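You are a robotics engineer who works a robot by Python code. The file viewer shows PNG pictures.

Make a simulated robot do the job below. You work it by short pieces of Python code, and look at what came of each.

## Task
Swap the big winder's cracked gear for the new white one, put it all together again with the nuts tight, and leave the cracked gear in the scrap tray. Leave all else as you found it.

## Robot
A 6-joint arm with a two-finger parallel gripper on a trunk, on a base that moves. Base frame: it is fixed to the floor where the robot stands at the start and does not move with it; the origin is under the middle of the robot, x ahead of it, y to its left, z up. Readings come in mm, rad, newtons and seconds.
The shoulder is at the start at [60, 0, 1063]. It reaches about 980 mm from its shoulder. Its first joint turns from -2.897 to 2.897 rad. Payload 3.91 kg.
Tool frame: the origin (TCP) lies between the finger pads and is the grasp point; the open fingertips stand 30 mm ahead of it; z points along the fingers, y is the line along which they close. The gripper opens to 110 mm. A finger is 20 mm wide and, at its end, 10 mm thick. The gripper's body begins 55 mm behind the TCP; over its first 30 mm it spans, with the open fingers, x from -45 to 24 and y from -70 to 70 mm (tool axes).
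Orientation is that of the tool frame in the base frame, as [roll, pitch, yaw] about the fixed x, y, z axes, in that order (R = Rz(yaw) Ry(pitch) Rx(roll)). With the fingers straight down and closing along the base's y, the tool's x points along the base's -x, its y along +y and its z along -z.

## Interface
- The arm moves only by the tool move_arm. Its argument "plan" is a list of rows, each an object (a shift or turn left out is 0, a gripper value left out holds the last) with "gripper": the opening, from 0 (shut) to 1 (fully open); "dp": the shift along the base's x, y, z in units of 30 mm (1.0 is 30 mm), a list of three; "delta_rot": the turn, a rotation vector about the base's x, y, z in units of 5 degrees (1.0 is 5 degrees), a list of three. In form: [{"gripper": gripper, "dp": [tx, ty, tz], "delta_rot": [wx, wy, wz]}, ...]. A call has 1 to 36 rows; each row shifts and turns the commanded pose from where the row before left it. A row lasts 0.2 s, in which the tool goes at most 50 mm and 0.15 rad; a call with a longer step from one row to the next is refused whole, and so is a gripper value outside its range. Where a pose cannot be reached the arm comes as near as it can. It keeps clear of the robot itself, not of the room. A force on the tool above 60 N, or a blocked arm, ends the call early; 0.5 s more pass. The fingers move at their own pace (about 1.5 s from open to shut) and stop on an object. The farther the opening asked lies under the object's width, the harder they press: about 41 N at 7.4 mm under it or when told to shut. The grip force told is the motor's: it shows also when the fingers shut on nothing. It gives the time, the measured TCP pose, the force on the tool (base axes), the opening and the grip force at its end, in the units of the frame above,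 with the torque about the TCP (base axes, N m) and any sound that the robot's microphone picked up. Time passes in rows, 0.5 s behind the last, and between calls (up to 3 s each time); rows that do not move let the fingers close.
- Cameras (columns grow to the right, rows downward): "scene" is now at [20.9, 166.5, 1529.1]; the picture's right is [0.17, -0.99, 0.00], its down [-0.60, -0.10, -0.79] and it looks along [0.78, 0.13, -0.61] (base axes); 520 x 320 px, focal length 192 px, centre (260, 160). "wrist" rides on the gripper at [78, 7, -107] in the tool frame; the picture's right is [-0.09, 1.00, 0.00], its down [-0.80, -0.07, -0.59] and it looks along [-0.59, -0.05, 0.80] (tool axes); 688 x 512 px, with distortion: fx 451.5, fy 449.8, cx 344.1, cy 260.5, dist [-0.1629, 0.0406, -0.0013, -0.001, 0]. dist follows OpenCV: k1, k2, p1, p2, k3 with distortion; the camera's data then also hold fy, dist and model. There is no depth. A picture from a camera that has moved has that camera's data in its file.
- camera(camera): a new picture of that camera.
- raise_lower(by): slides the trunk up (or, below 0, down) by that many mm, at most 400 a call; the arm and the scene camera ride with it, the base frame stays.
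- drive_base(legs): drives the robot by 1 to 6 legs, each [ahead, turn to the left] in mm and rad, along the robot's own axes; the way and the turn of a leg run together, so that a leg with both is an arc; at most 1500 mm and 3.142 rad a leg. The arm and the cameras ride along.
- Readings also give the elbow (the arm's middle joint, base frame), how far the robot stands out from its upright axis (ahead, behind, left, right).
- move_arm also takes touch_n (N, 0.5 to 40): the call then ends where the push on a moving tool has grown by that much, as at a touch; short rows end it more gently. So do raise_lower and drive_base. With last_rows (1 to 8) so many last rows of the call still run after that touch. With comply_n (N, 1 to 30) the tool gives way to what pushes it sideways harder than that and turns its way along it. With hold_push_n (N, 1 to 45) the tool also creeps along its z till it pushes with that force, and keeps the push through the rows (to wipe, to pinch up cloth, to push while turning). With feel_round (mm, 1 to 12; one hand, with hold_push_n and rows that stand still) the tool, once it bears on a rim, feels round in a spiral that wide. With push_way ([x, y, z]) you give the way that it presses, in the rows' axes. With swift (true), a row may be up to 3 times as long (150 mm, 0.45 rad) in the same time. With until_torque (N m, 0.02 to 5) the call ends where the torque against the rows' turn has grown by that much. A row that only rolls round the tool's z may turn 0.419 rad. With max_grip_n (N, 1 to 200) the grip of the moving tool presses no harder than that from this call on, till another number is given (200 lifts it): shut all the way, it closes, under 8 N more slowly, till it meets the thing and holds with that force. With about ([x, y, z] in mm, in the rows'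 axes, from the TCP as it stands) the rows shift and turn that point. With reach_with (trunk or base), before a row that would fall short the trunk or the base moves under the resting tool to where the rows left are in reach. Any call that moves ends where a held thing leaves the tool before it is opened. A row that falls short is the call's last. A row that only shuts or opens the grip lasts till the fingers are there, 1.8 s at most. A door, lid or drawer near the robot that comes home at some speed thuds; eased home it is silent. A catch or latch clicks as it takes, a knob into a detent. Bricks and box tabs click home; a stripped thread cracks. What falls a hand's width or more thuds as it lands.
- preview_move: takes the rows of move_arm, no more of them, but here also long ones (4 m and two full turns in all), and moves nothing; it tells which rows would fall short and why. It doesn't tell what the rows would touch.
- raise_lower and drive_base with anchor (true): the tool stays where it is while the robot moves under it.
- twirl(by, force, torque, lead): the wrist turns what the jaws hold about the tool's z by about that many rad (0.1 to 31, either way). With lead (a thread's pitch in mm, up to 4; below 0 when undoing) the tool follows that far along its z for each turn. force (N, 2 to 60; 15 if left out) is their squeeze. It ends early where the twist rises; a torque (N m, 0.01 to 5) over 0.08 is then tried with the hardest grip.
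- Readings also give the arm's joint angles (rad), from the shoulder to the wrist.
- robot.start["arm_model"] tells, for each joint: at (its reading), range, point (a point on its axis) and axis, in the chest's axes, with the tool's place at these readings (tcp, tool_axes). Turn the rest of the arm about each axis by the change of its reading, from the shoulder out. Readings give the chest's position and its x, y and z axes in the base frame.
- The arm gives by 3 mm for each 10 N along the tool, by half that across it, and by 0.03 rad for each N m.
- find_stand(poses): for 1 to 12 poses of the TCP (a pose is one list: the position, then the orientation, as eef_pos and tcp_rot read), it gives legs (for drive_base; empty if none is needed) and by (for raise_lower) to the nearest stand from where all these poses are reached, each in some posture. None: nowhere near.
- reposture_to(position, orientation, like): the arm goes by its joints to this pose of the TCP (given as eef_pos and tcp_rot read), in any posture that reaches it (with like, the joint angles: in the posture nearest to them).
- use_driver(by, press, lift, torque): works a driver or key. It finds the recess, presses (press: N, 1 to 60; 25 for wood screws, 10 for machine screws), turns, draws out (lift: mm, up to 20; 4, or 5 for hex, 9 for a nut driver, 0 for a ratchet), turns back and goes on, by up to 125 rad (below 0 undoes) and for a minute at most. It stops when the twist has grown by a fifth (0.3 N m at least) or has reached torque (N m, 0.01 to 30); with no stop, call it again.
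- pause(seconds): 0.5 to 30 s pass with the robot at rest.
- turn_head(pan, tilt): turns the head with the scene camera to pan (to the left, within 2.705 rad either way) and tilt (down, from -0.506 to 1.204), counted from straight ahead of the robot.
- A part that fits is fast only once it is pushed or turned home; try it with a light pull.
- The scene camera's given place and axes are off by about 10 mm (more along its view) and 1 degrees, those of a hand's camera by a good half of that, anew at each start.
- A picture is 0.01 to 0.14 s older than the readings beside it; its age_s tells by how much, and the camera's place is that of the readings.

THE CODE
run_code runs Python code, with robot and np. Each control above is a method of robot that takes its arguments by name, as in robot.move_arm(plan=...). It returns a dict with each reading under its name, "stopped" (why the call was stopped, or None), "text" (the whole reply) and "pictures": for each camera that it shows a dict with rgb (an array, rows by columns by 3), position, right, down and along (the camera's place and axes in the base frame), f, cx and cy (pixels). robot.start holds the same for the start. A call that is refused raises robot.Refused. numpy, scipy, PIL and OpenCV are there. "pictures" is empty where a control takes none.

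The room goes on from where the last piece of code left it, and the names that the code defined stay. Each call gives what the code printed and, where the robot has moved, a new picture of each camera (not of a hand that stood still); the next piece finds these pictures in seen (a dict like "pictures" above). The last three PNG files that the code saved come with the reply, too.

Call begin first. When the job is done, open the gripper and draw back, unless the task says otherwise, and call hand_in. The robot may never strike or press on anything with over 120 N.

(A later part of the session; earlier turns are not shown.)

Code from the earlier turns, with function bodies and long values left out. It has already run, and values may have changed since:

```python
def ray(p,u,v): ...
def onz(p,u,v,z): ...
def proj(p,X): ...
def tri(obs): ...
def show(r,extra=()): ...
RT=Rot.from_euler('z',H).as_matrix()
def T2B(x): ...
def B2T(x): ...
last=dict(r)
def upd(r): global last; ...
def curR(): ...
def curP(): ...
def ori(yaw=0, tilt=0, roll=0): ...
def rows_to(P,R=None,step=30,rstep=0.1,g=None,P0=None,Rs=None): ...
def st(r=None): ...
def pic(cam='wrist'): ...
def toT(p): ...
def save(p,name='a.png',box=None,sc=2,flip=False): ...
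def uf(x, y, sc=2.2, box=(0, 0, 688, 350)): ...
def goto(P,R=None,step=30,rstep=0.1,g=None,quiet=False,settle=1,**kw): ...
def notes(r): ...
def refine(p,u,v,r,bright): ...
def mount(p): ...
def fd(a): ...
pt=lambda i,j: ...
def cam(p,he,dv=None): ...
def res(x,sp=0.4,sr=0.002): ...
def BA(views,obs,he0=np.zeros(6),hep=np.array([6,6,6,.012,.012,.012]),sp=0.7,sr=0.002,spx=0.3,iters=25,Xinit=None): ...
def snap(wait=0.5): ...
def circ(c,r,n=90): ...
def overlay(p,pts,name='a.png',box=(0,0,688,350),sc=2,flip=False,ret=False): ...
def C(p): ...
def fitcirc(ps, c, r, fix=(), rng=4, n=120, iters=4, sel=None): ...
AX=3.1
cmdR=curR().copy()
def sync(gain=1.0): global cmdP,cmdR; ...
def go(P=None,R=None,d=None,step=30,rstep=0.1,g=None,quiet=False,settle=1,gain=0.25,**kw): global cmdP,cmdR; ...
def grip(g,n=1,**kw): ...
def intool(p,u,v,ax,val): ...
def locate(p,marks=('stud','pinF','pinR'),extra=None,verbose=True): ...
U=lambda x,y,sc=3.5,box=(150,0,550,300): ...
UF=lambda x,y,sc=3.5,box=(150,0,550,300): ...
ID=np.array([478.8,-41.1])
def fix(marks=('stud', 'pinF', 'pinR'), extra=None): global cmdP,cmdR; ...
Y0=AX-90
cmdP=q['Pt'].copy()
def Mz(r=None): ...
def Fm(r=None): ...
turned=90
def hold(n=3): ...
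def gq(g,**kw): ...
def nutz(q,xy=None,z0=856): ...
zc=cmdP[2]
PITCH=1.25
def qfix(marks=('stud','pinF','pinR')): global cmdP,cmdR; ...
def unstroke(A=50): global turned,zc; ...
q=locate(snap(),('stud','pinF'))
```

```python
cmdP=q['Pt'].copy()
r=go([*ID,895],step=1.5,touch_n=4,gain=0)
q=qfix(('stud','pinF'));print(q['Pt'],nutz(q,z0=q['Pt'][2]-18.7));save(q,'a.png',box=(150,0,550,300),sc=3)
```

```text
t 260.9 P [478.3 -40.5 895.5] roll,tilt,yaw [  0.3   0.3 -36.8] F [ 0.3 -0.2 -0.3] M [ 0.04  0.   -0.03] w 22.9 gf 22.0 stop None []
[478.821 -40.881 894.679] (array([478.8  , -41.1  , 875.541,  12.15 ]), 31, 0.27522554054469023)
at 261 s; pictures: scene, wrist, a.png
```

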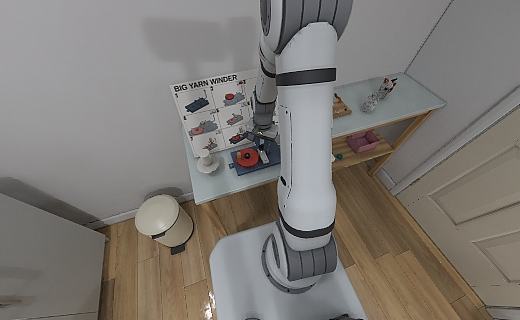

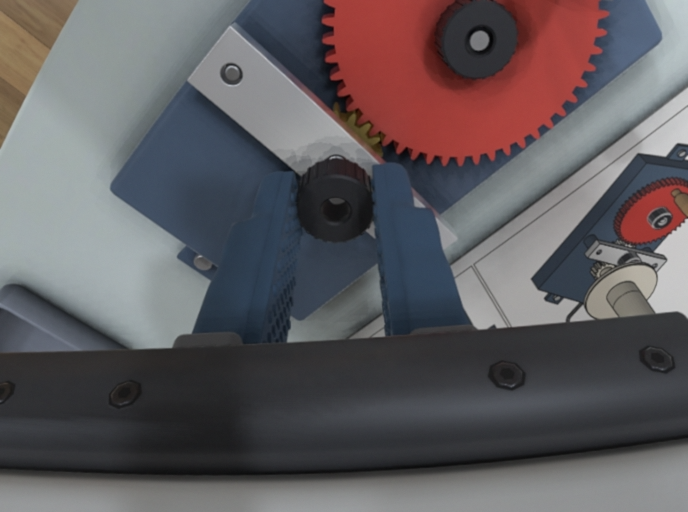

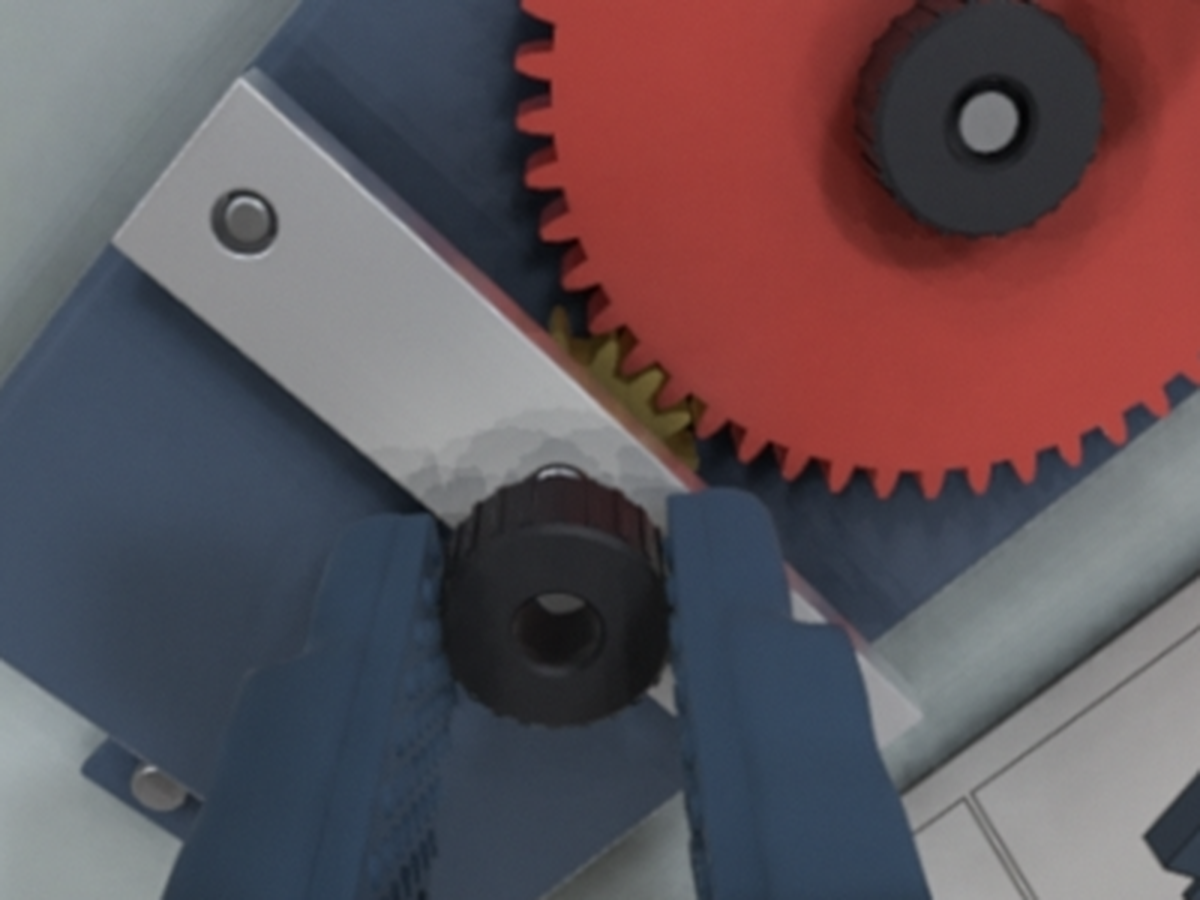

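```python
nut_held0=q
go([*ID,935],gain=0)
go([420,-188,940],ori(AX))
go([420,-188,850],step=15)
v=snap();save(v,'a.png',box=(0,0,688,350),flip=True)
r=go([420,-188,825],step=1.5,touch_n=3)
v=snap();print(v['P_read'],v['P_cam'],Fm())
```

```text
t 262.3 P [479.5 -42.  935.1] roll,tilt,yaw [  0.2   0.3 -36.8] F [0.4 0.6 0.5] M [ 0.    0.01 -0.04] w 22.9 gf 22.3 stop None []
t 264.1 P [ 421.6 -187.6  940.2] roll,tilt,yaw [ 0.1 -0.2  2.9] F [-1.1  0.2 -0.2] M [-0.05  0.    0.02] w 22.9 gf 22.0 stop None []
t 265.9 P [ 420.  -187.4  850.5] roll,tilt,yaw [ 0.1 -0.2  2.8] F [-0.4 -0.4 -0.7] M [-0.02  0.01  0.01] w 22.9 gf 21.7 stop None []
t 269.7 P [ 419.3 -189.   832.3] roll,tilt,yaw [ 0.1 -0.2  2.8] F [ 0.1 -0.1  0.3] M [ 0.01 -0.02 -0.01] w 22.8 gf 22.0 stop stopped in row 14: the force on the tool changed by as much as was asked; the commanded pose now lies on the row's line, as far along as the tool got []
   >> stopped in row 14: the force on the tool changed by as much as was asked; the commanded pose now lies on the row's line, as far along as the tool got
[ 419.268 -188.994  832.4  ] [ 420.354 -189.744  832.607] [ 0.235 -0.542  0.86 ]
at 270 s; pictures: scene, wrist, a.png
```

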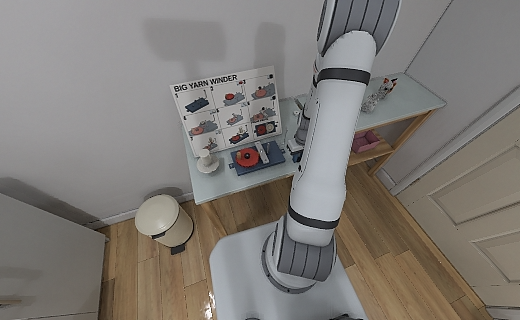

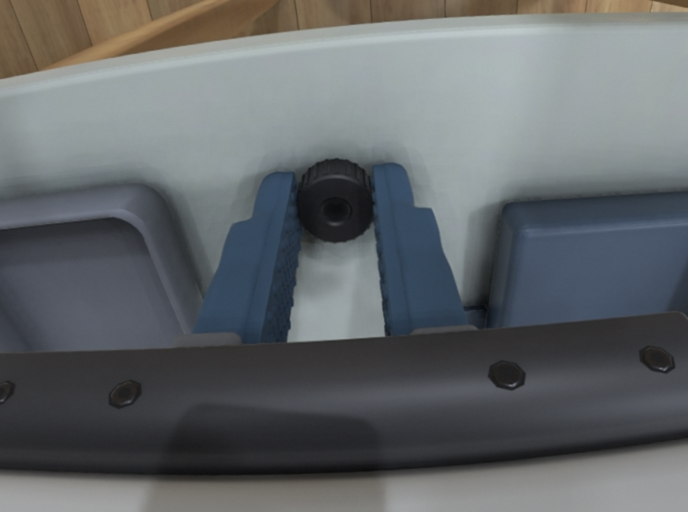

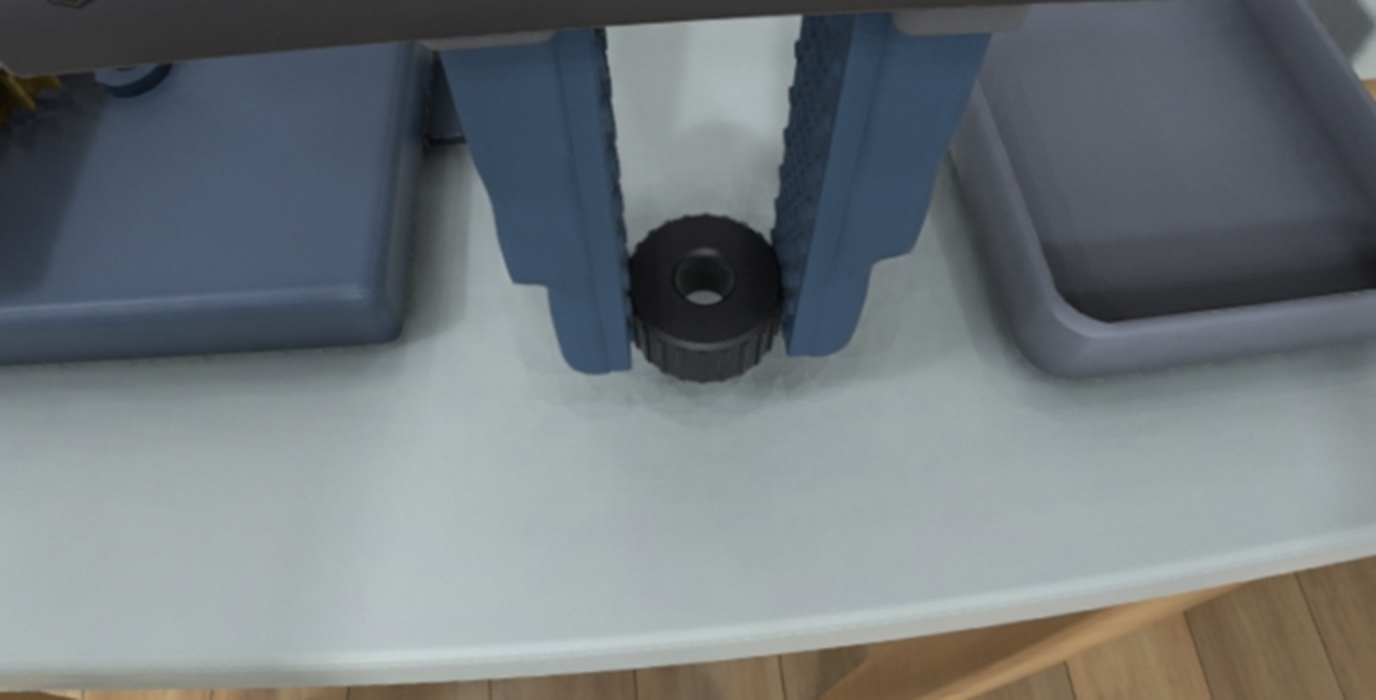

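```python
nut_table=v['P'].copy()
gq(0.32); go(d=[0,0,40],step=10); vn=snap()
go([420,-188,980]); 
go([590,-270,980],g=0.6)
g1=snap()
go([680,-300,920])
g2=snap()
save(g1,'a.png',box=(0,0,688,350),flip=True);save(g2,'b.png',box=(0,0,688,350),flip=True)
```

```text
t 272.2 P [ 420.2 -189.1  872.9] roll,tilt,yaw [ 0.1 -0.1  2.8] F [0.2 0.5 0.1] M [ 0.03 -0.01 -0.04] w 34.9 gf 0.0 stop None []
t 273.9 P [ 418.8 -187.4  979.1] roll,tilt,yaw [ 0.1 -0.1  2.8] F [-0.4 -0.1 -0.7] M [ 0.02 -0.01  0.  ] w 34.9 gf 0.1 stop None []
t 275.9 P [ 590.7 -270.9  979. ] roll,tilt,yaw [ 0.1 -0.2  2.8] F [ 0.2  0.4 -0.1] M [-0.01 -0.01  0.01] w 65.9 gf 0.2 stop None []
t 277.7 P [ 679.9 -300.7  919.5] roll,tilt,yaw [ 0.1 -0.2  2.8] F [-0.1  0.  -0.9] M [0.02 0.01 0.01] w 65.9 gf 0.0 stop None []
at 278 s; pictures: scene, wrist, a.png, b.png
```

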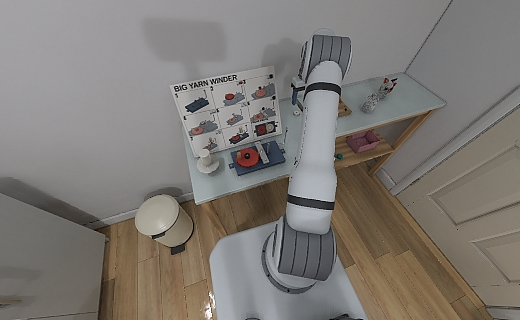

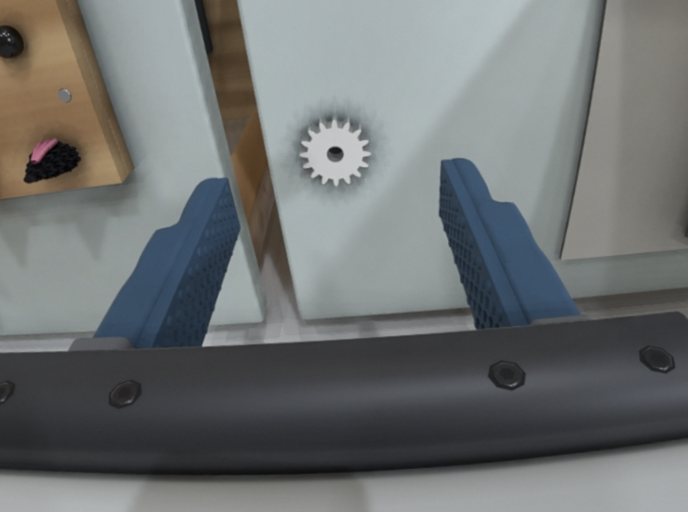

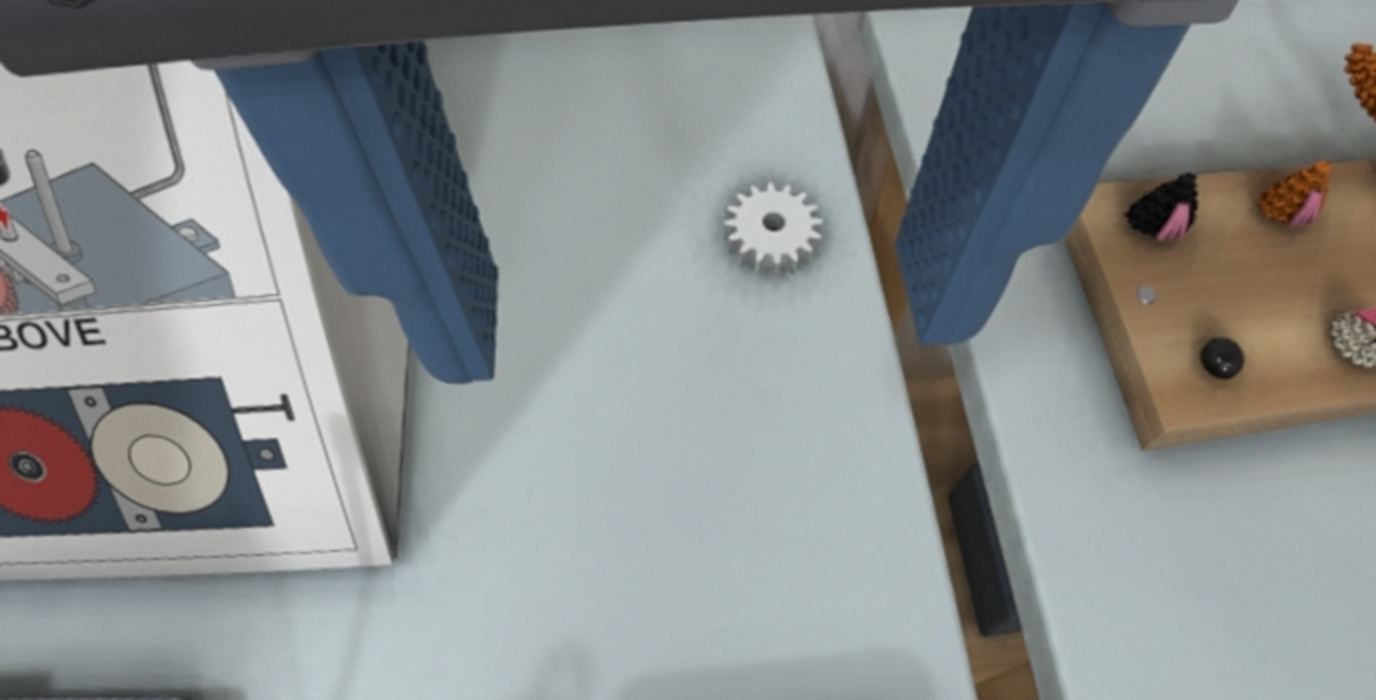

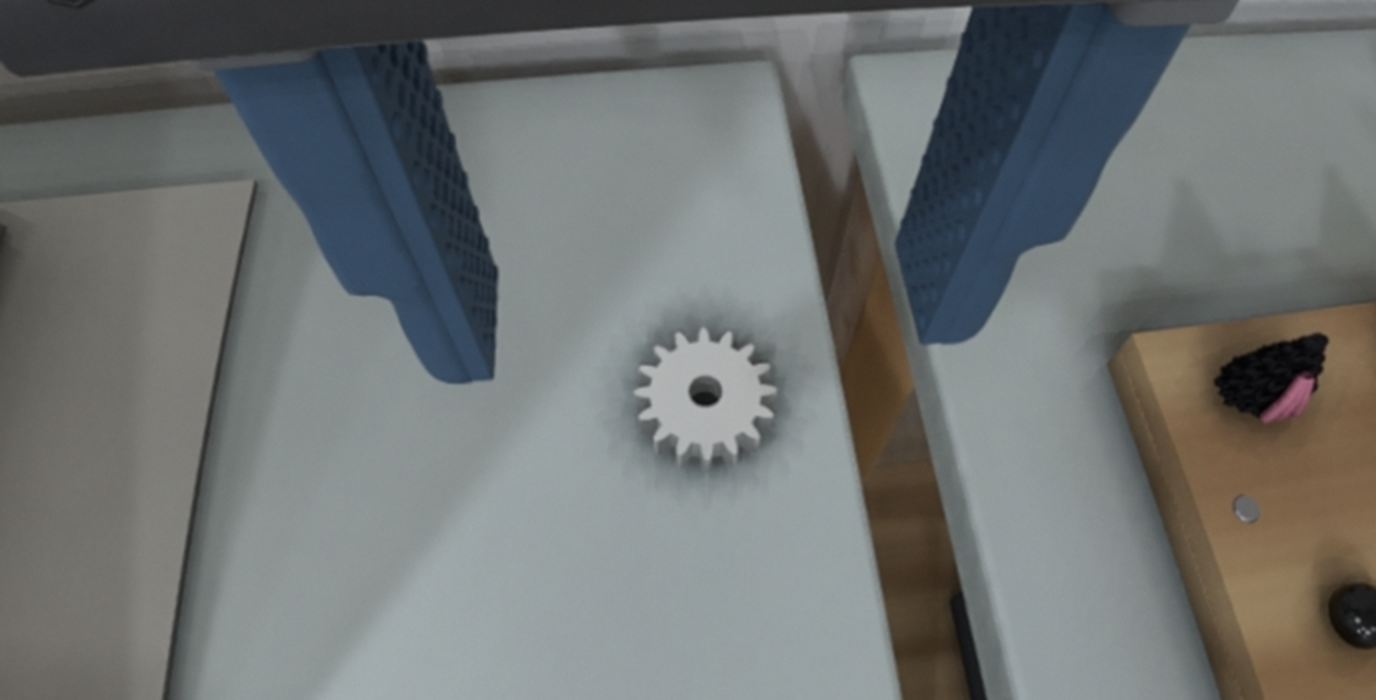

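```python
G1,G2=C(g1),C(g2)
print('new gear',tri([(G1,*uf(773,221,2)),(G2,*uf(705,391,2))]))
print('board corner',onz(G1,*uf(396,563,2),801.3),'right edge',onz(G1,*uf(972,690,2),801.3))
go([680,-300,980]); go([480,-41,980],g=0.35)
UA=np.array([np.cos(np.radians(AX)),np.sin(np.radians(AX))]);VA=np.array([-UA[1],UA[0]])
BG=ID-20*UA
go([*BG,925],ori(AX),gain=0)
q=fix(('stud','pinF','pinR','idl'));save(q,'a.png',box=(150,0,550,300),sc=3,flip=True)
go([*BG,885],ori(AX),gain=0,step=10,touch_n=4)
q=fix(('stud','pinF','idl'))
go([*BG,868],ori(AX),gain=0,step=3,touch_n=3)
q=fix(('stud','pinF','idl'));save(q,'b.png',box=(150,0,550,300),sc=3,flip=True);print(q['Pt'])
```

```text
new gear (array([ 697.039, -302.07 ,  816.481]), [0.18, 0.18])
board corner [ 586.43 -179.03  801.3 ] right edge [ 543.639 -346.612  801.3  ]
t 279.2 P [ 680.2 -298.8  979.5] roll,tilt,yaw [ 0.1 -0.1  2.8] F [-0.6  0.4  1. ] M [-0.01 -0.01  0.03] w 65.9 gf 0.0 stop None []
t 281.9 P [481.1 -40.8 979.6] roll,tilt,yaw [-0.2 -0.3  3.2] F [ 0.1 -0.2  1.3] M [ 0.   -0.02  0.02] w 38.6 gf 0.0 stop None []
t 282.8 P [457.5 -41.  925.1] roll,tilt,yaw [-0.1 -0.2  3.2] F [-0.5 -0.6  0.5] M [ 0.03  0.01 -0.01] w 38.6 gf 0.0 stop None []
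locate n 4 dv [ 0.71 -0.17  1.75 -2.73  4.12  3.04] res px [-0.75 -2.91  1.08 -2.92 -0.15 -3.73 -0.32  9.19]
  true-cmd [0.11 0.08 1.44] [0.07 0.58 0.25]
t 285.4 P [458.5 -42.9 883.6] roll,tilt,yaw [0.3 0.3 3.2] F [ 0.5  0.5 -0.1] M [-0.01 -0.06  0.01] w 38.6 gf 0.1 stop None []
locate n 3 dv [ 0.    0.43  4.43 -9.08 -0.17  5.12] res px [-3.69 -5.36  1.86 -4.42  1.38 10.17]
  true-cmd [-0.33  0.27  2.73] [-0.39 -0.15  0.43]
t 287.7 P [458.1 -43.2 863.8] roll,tilt,yaw [0.2 0.1 2.7] F [ 0.3 -0.1  1.5] M [-0.02  0.01 -0.05] w 38.6 gf 0.0 stop None []
locate n 3 dv [ -0.33   0.25   4.87 -12.48  -0.95   4.86] res px [-4.57 -5.82  2.03 -4.92  1.81 11.24]
  true-cmd [-0.87 -0.44  0.31] [-0.51  0.15 -0.1 ]
[457.962 -42.621 868.311]
at 288 s; pictures: scene, wrist, a.png, b.png
```

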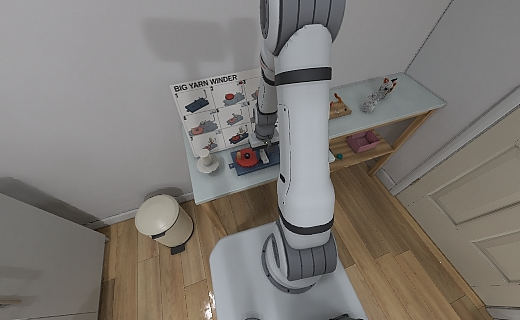

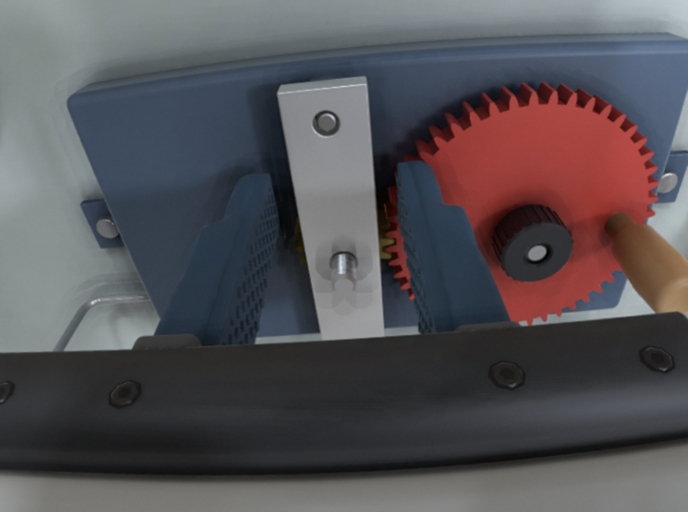

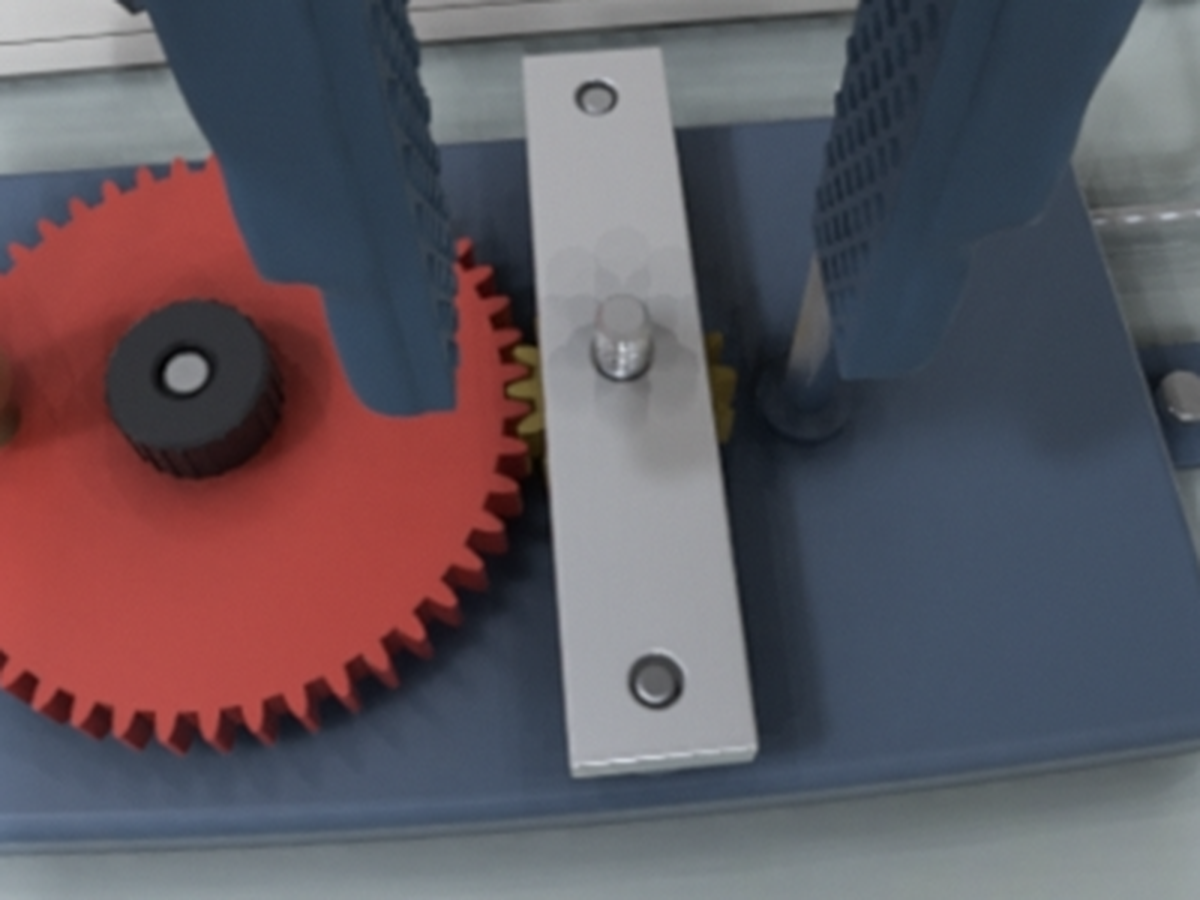

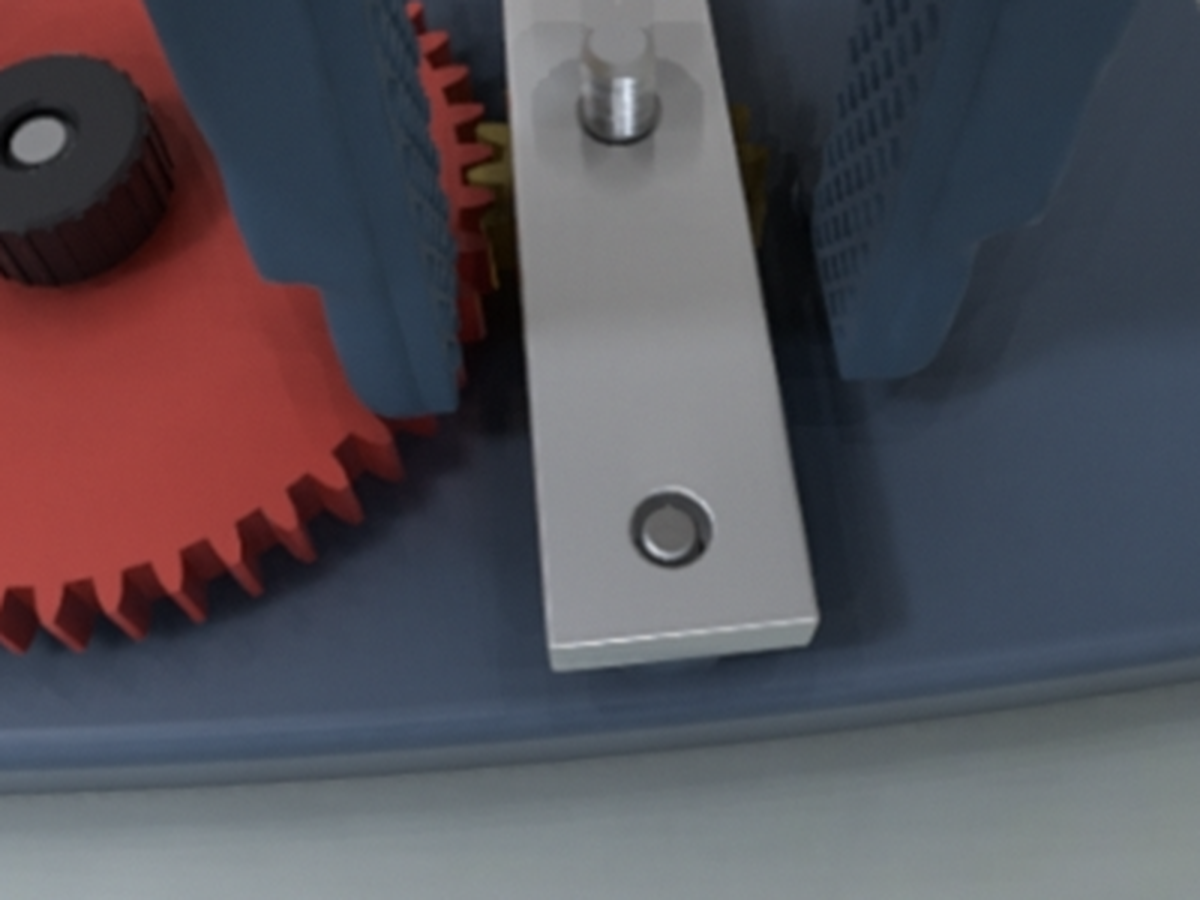

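```python
q=fix(('stud','pinF'));print(q['Pt'])
go([*BG,867.8],ori(AX),gain=0)
q=fix(('stud','pinF'));print(q['Pt'])
go([*BG,867.8],ori(AX),gain=0)
grip(0,n=2,max_grip_n=200)
q=fix(('stud','pinF'));print(q['Pt']);br_held0=q
save(q,'a.png',box=(150,0,550,340),sc=3,flip=True)
```

```text
locate n 2 dv [-0.02  0.14 -0.5  -0.12  0.04 -0.16] res px [-0.1  -0.04  0.09 -0.  ]
  true-cmd [ 0.5  -0.05 -5.24] [ 0.56 -0.45 -0.29]
[458.46  -42.668 863.068]
t 289.6 P [459.  -42.3 869.1] roll,tilt,yaw [ 0.3 -0.1  3.1] F [-0.4 -0.4  0.3] M [-0.01  0.01  0.01] w 38.6 gf 0.1 stop None []
locate n 2 dv [ 0.16 -0.73 -0.73 -0.23  0.01 -0.45] res px [-0.22  0.02  0.11 -0.04]
  true-cmd [ 0.34 -0.34  0.33] [ 0.26 -0.16 -0.07]
[459.171 -42.526 868.133]
t 290.5 P [459.  -42.2 868.9] roll,tilt,yaw [ 0.3 -0.   3.1] F [ 0.2 -0.6 -0.7] M [-0.02  0.03  0.01] w 38.6 gf 0.1 stop None []
t 291.7 P [459.2 -41.8 868.7] roll,tilt,yaw [-0.  -0.1  3.1] F [ 0.7 -1.  -0.1] M [-0.04 -0.    0.01] w 22.9 gf 40.9 stop None []
   >> mean force: [0.08, -0.22, 0.12]
locate n 2 dv [-0.93 -0.58 -0.02  0.11  0.   -0.24] res px [-0.01  0.12 -0.05 -0.18]
  true-cmd [-0.6   0.06  0.92] [0.01 0.06 0.  ]
[458.227 -42.125 868.719]
at 292 s; pictures: scene, wrist, a.png
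```

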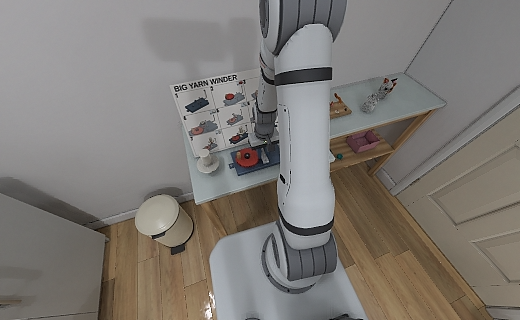

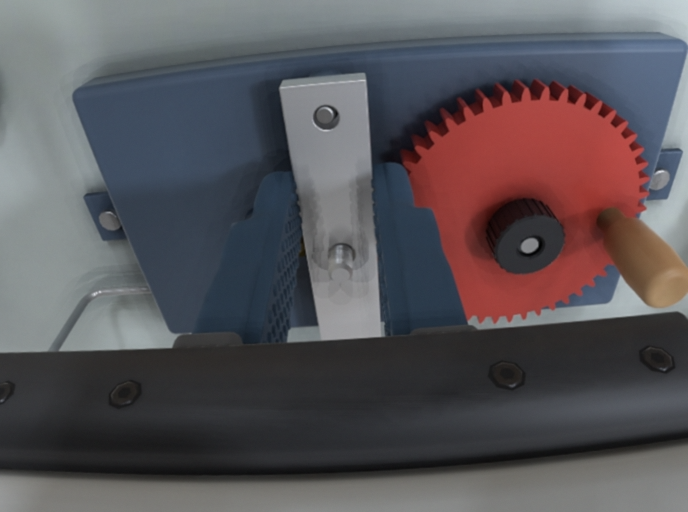

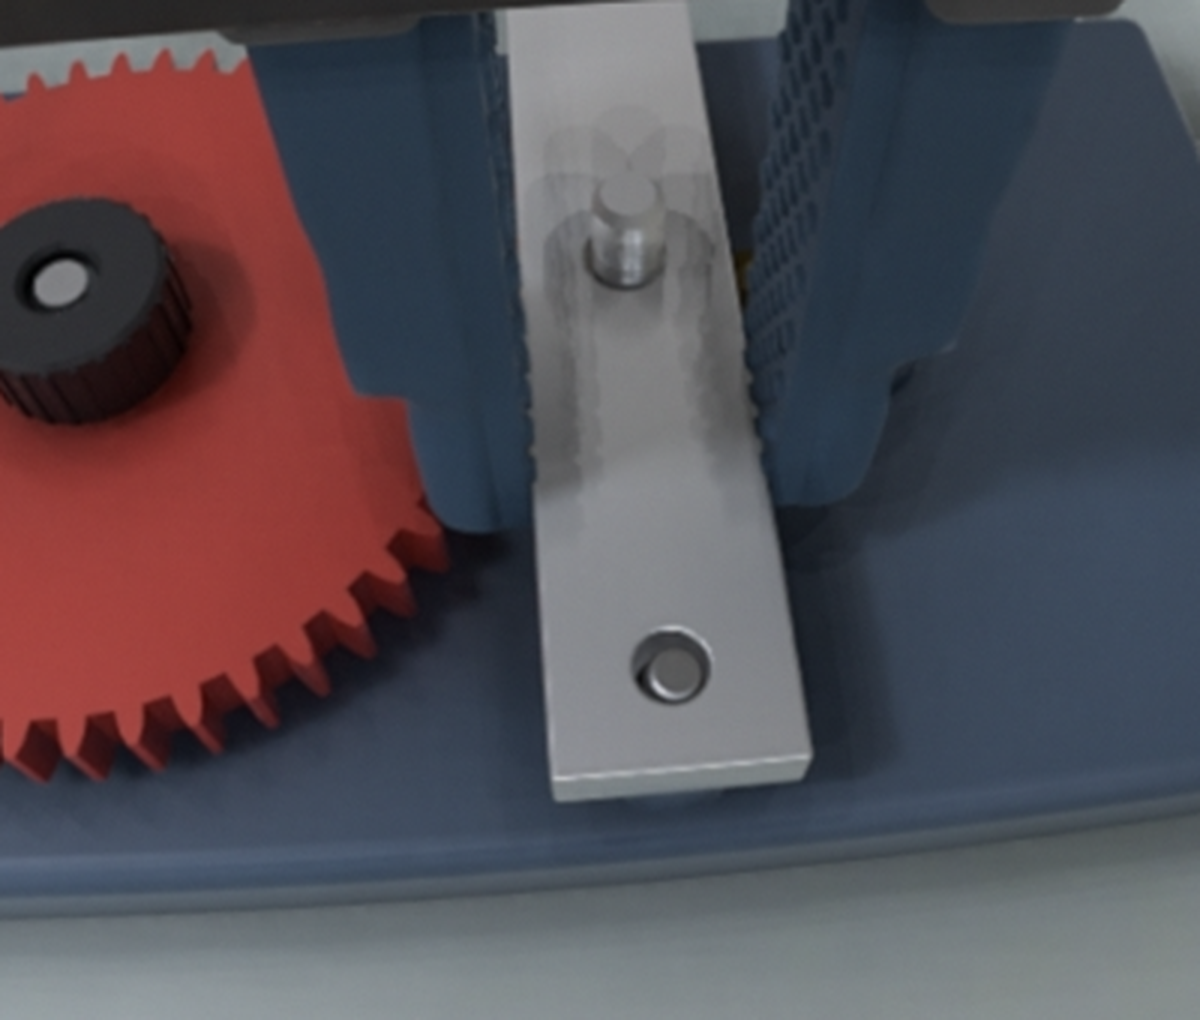

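```python
r=go(d=[0,0,8],step=1,touch_n=5,gain=0)
v=snap();save(v,'a.png',box=(150,0,550,340),sc=3,flip=True)
if not r['stopped']:
    r=go(d=[0,0,20],step=2,touch_n=5,gain=0)
    v=snap();save(v,'b.png',box=(150,0,550,340),sc=3,flip=True);br_held1=v
```

```text
t 294.1 P [459.2 -42.  877.3] roll,tilt,yaw [-0.  -0.1  3.1] F [0.1 0.4 0.4] M [-0.01  0.01  0.01] w 22.9 gf 41.4 stop None []
t 297.1 P [459.7 -42.4 896.6] roll,tilt,yaw [-0.  -0.1  3.1] F [-0.4  0.4  0. ] M [ 0.01 -0.   -0.03] w 22.9 gf 40.8 stop None []
at 298 s; pictures: scene, wrist, a.png, b.png
```

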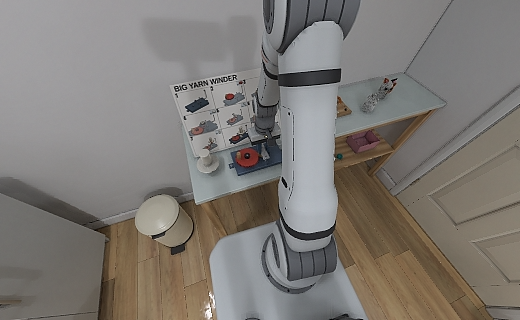

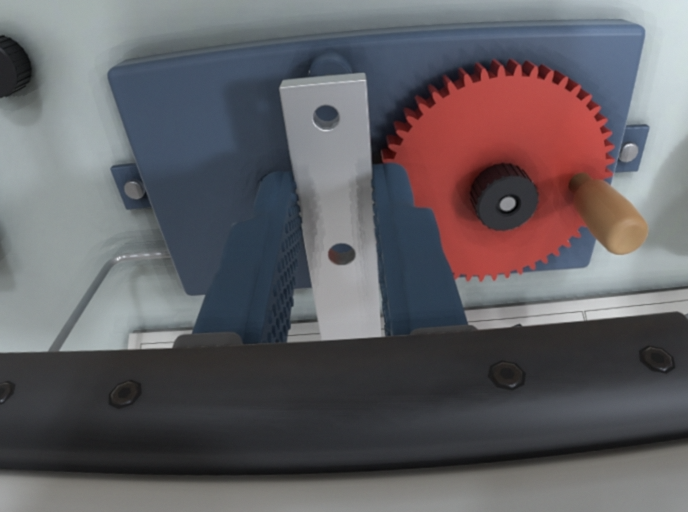

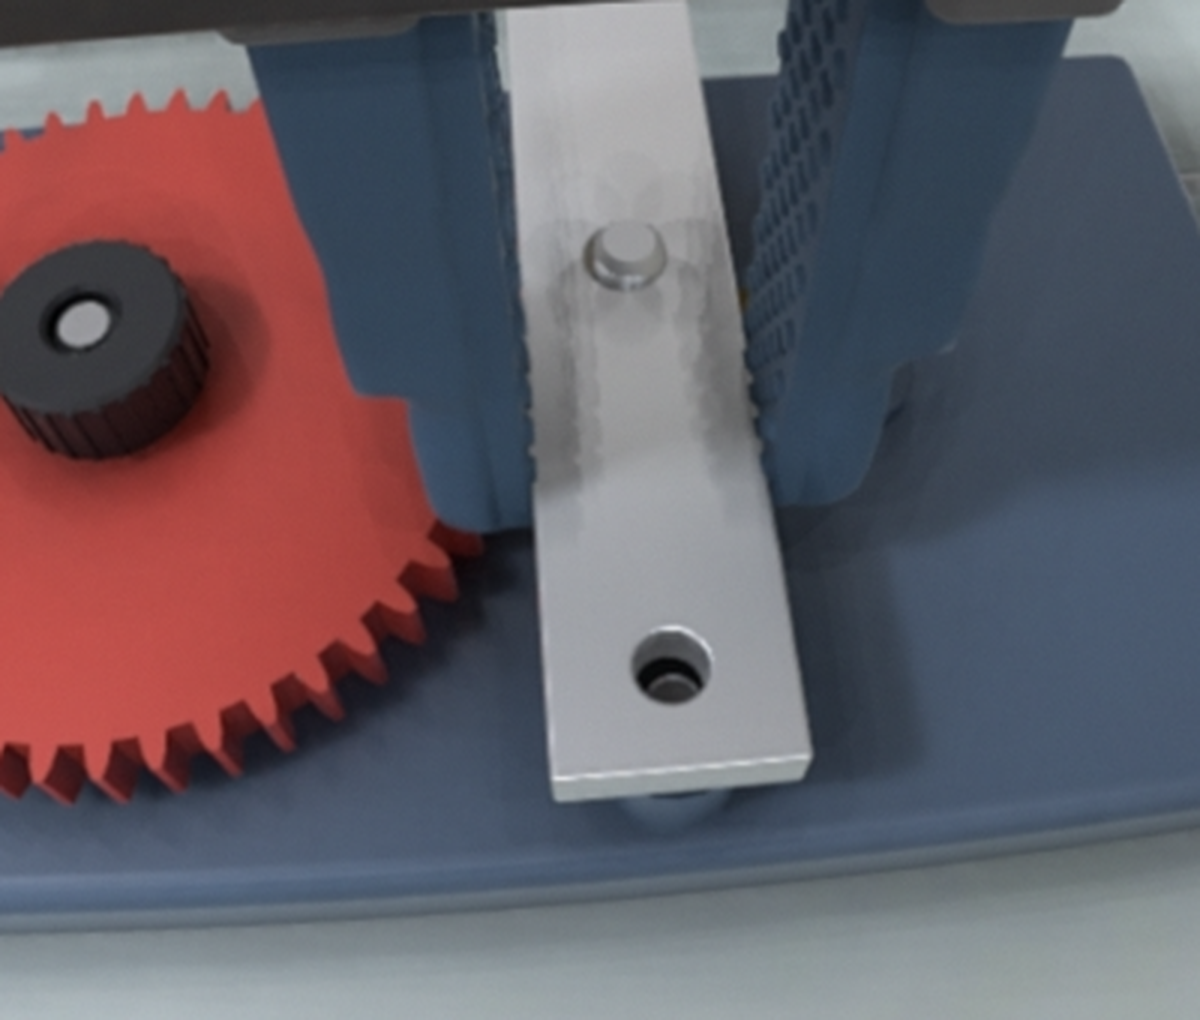

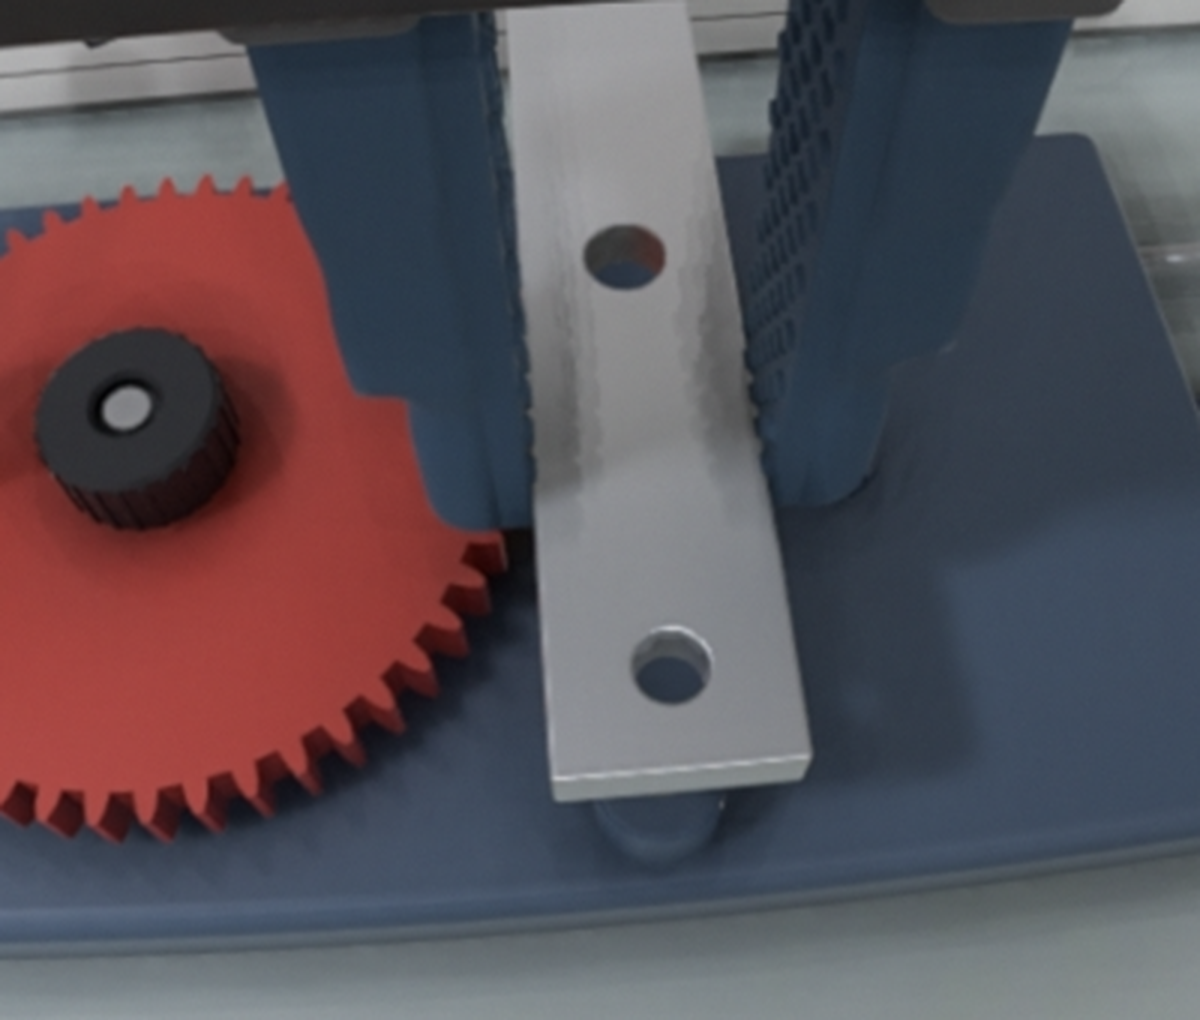

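```python
go([*BG,975],gain=0.25)
go([480,-272,975])
go([584,-272,960])
go([584,-272,845],step=20)
r=go([584,-272,822],step=1.5,touch_n=3)
v=snap();print(v['P_read'],v['P_cam'],Fm());br_table=v['P'].copy();save(v,'a.png',box=(150,0,550,340),sc=3,flip=True)
```

```text
t 298.9 P [459.5 -41.5 975.8] roll,tilt,yaw [-0.  -0.1  3.1] F [ 0.3 -0.1 -0.6] M [ 0.04 -0.03  0.02] w 22.9 gf 40.5 stop None []
t 300.9 P [ 480.5 -272.6  975.9] roll,tilt,yaw [-0.1 -0.1  3.1] F [ 1.1  0.5 -0.3] M [0.01 0.02 0.  ] w 22.9 gf 41.2 stop None []
t 302.4 P [ 584.  -273.2  959.5] roll,tilt,yaw [-0.  -0.1  3.1] F [ 1.  -0.6 -1.4] M [-0.    0.04  0.01] w 22.9 gf 41.6 stop None []
t 303.9 P [ 583.2 -272.6  845.4] roll,tilt,yaw [-0.  -0.1  3.1] F [ 0.1  0.2 -0.1] M [0.02 0.03 0.02] w 22.9 gf 41.2 stop None []
t 306.7 P [ 585.5 -273.7  832.3] roll,tilt,yaw [-0.  -0.1  3.1] F [ 1.1 -0.1  1.1] M [ 0.01 -0.03  0.03] w 22.9 gf 40.6 stop stopped in row 12: the force on the tool changed by as much as was asked; the commanded pose now lies on the row's line, as far along as the tool got []
   >> stopped in row 12: the force on the tool changed by as much as was asked; the commanded pose now lies on the row's line, as far along as the tool got
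[ 585.475 -273.591  832.3  ] [ 584.128 -272.037  831.883] [-0.418 -0.043  0.99 ]
at 307 s; pictures: scene, wrist, a.png
```

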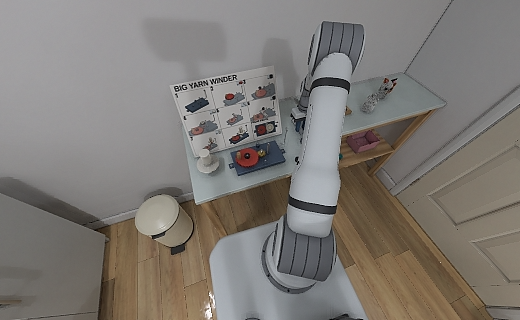

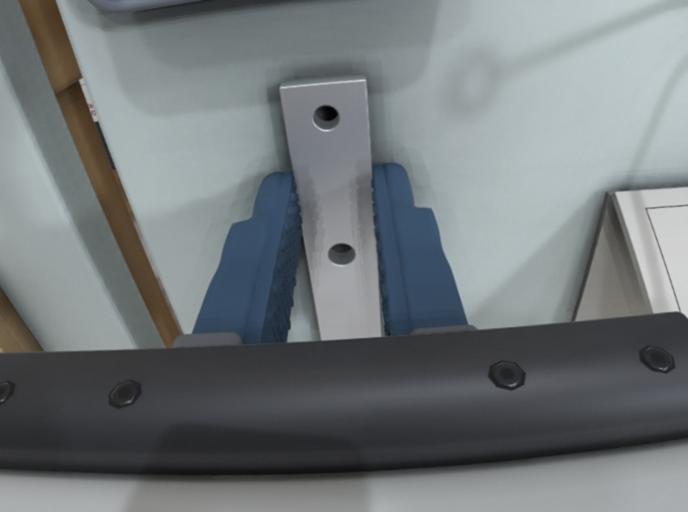

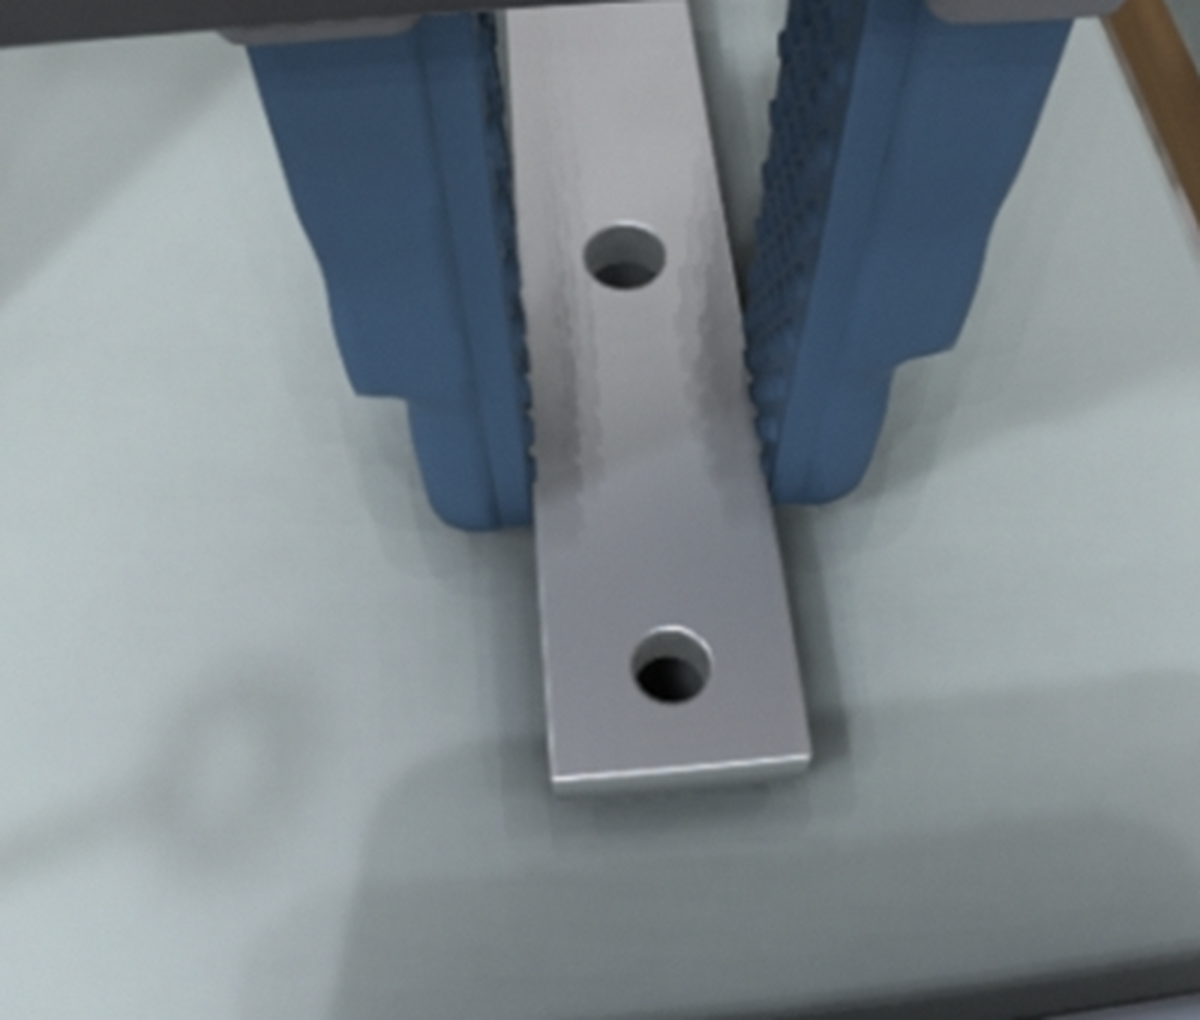

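```python
gq(0.34); br_open=snap()
go(d=[0,0,30],step=10); go([584,-272,975]); go([480,-60,975],g=0.6)
go([ID[0]+5,ID[1],925],ori(AX),gain=0)
a1=fix(('stud',));save(a1,'a.png',box=(200,30,500,255),sc=4.5,flip=True)
go([ID[0],ID[1]+10,925],ori(Y0),gain=0,rstep=0.15)
a2=fix(('stud',));save(a2,'b.png',box=(200,30,500,255),sc=4.5)
```

```text
t 309.6 P [ 585.2 -271.8  863.4] roll,tilt,yaw [-0.  -0.1  3.1] F [-0.2  0.5 -0.1] M [0.02 0.03 0.  ] w 38.0 gf 0.2 stop None []
t 310.9 P [ 584.5 -271.1  974.4] roll,tilt,yaw [-0.  -0.1  3.1] F [-0.1 -0.1  1. ] M [0.01 0.02 0.03] w 38.0 gf 0.0 stop None []
t 313.0 P [480.  -59.  975.5] roll,tilt,yaw [-0.1 -0.1  3.1] F [-1.1 -0.  -0.5] M [-0.02 -0.04  0.01] w 65.9 gf 0.1 stop None []
t 314.0 P [482.9 -40.9 923.7] roll,tilt,yaw [-0.  -0.1  3.1] F [ 0.   0.1 -0.9] M [-0.01 -0.01 -0.02] w 65.9 gf 0.0 stop None []
locate n 1 dv [-0.44  0.25 -0.07  0.07  0.15  0.12] res px [ 0.04 -0.06]
  true-cmd [-0.26  0.29 -1.58] [0.01 0.07 0.02]
t 317.1 P [478.1 -30.9 924.4] roll,tilt,yaw [ -0.1   0.1 -87.2] F [-0.6  0.   0.1] M [-0.03  0.03  0.  ] w 65.9 gf 0.0 stop None []
Traceback (most recent call last):
  File "code25", line 6, in fix
    q=locate(snap(),marks,extra)
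  File "code24", line 14, in locate
    so=least_squares(f,np.zeros(6),x_scale=[1,1,1,.002,.002,.002],diff_step=None)
  File "code24", line 13, in f
    return np.r_[((proj(qq,np.array([o[0] for o in O]))-np.array([o[1:] for o in O]))/0.35).ravel(),dv[:3]/0.6,dv[3:]/0.0013]
                   ~~~~^^^^^^^^^^^^^^^^^^^^^^^^^^^^^^^^
  File "code2", line 15, in proj
    X=np.atleast_2d(X)-np.array(p['position'])
      ~~~~~~~~~~~~~~~~^~~~~~~~~~~~~~~~~~~~~~~~
ValueError: operands could not be broadcast together with shapes (1,0) (3,)
at 318 s; pictures: scene, wrist, a.png
```

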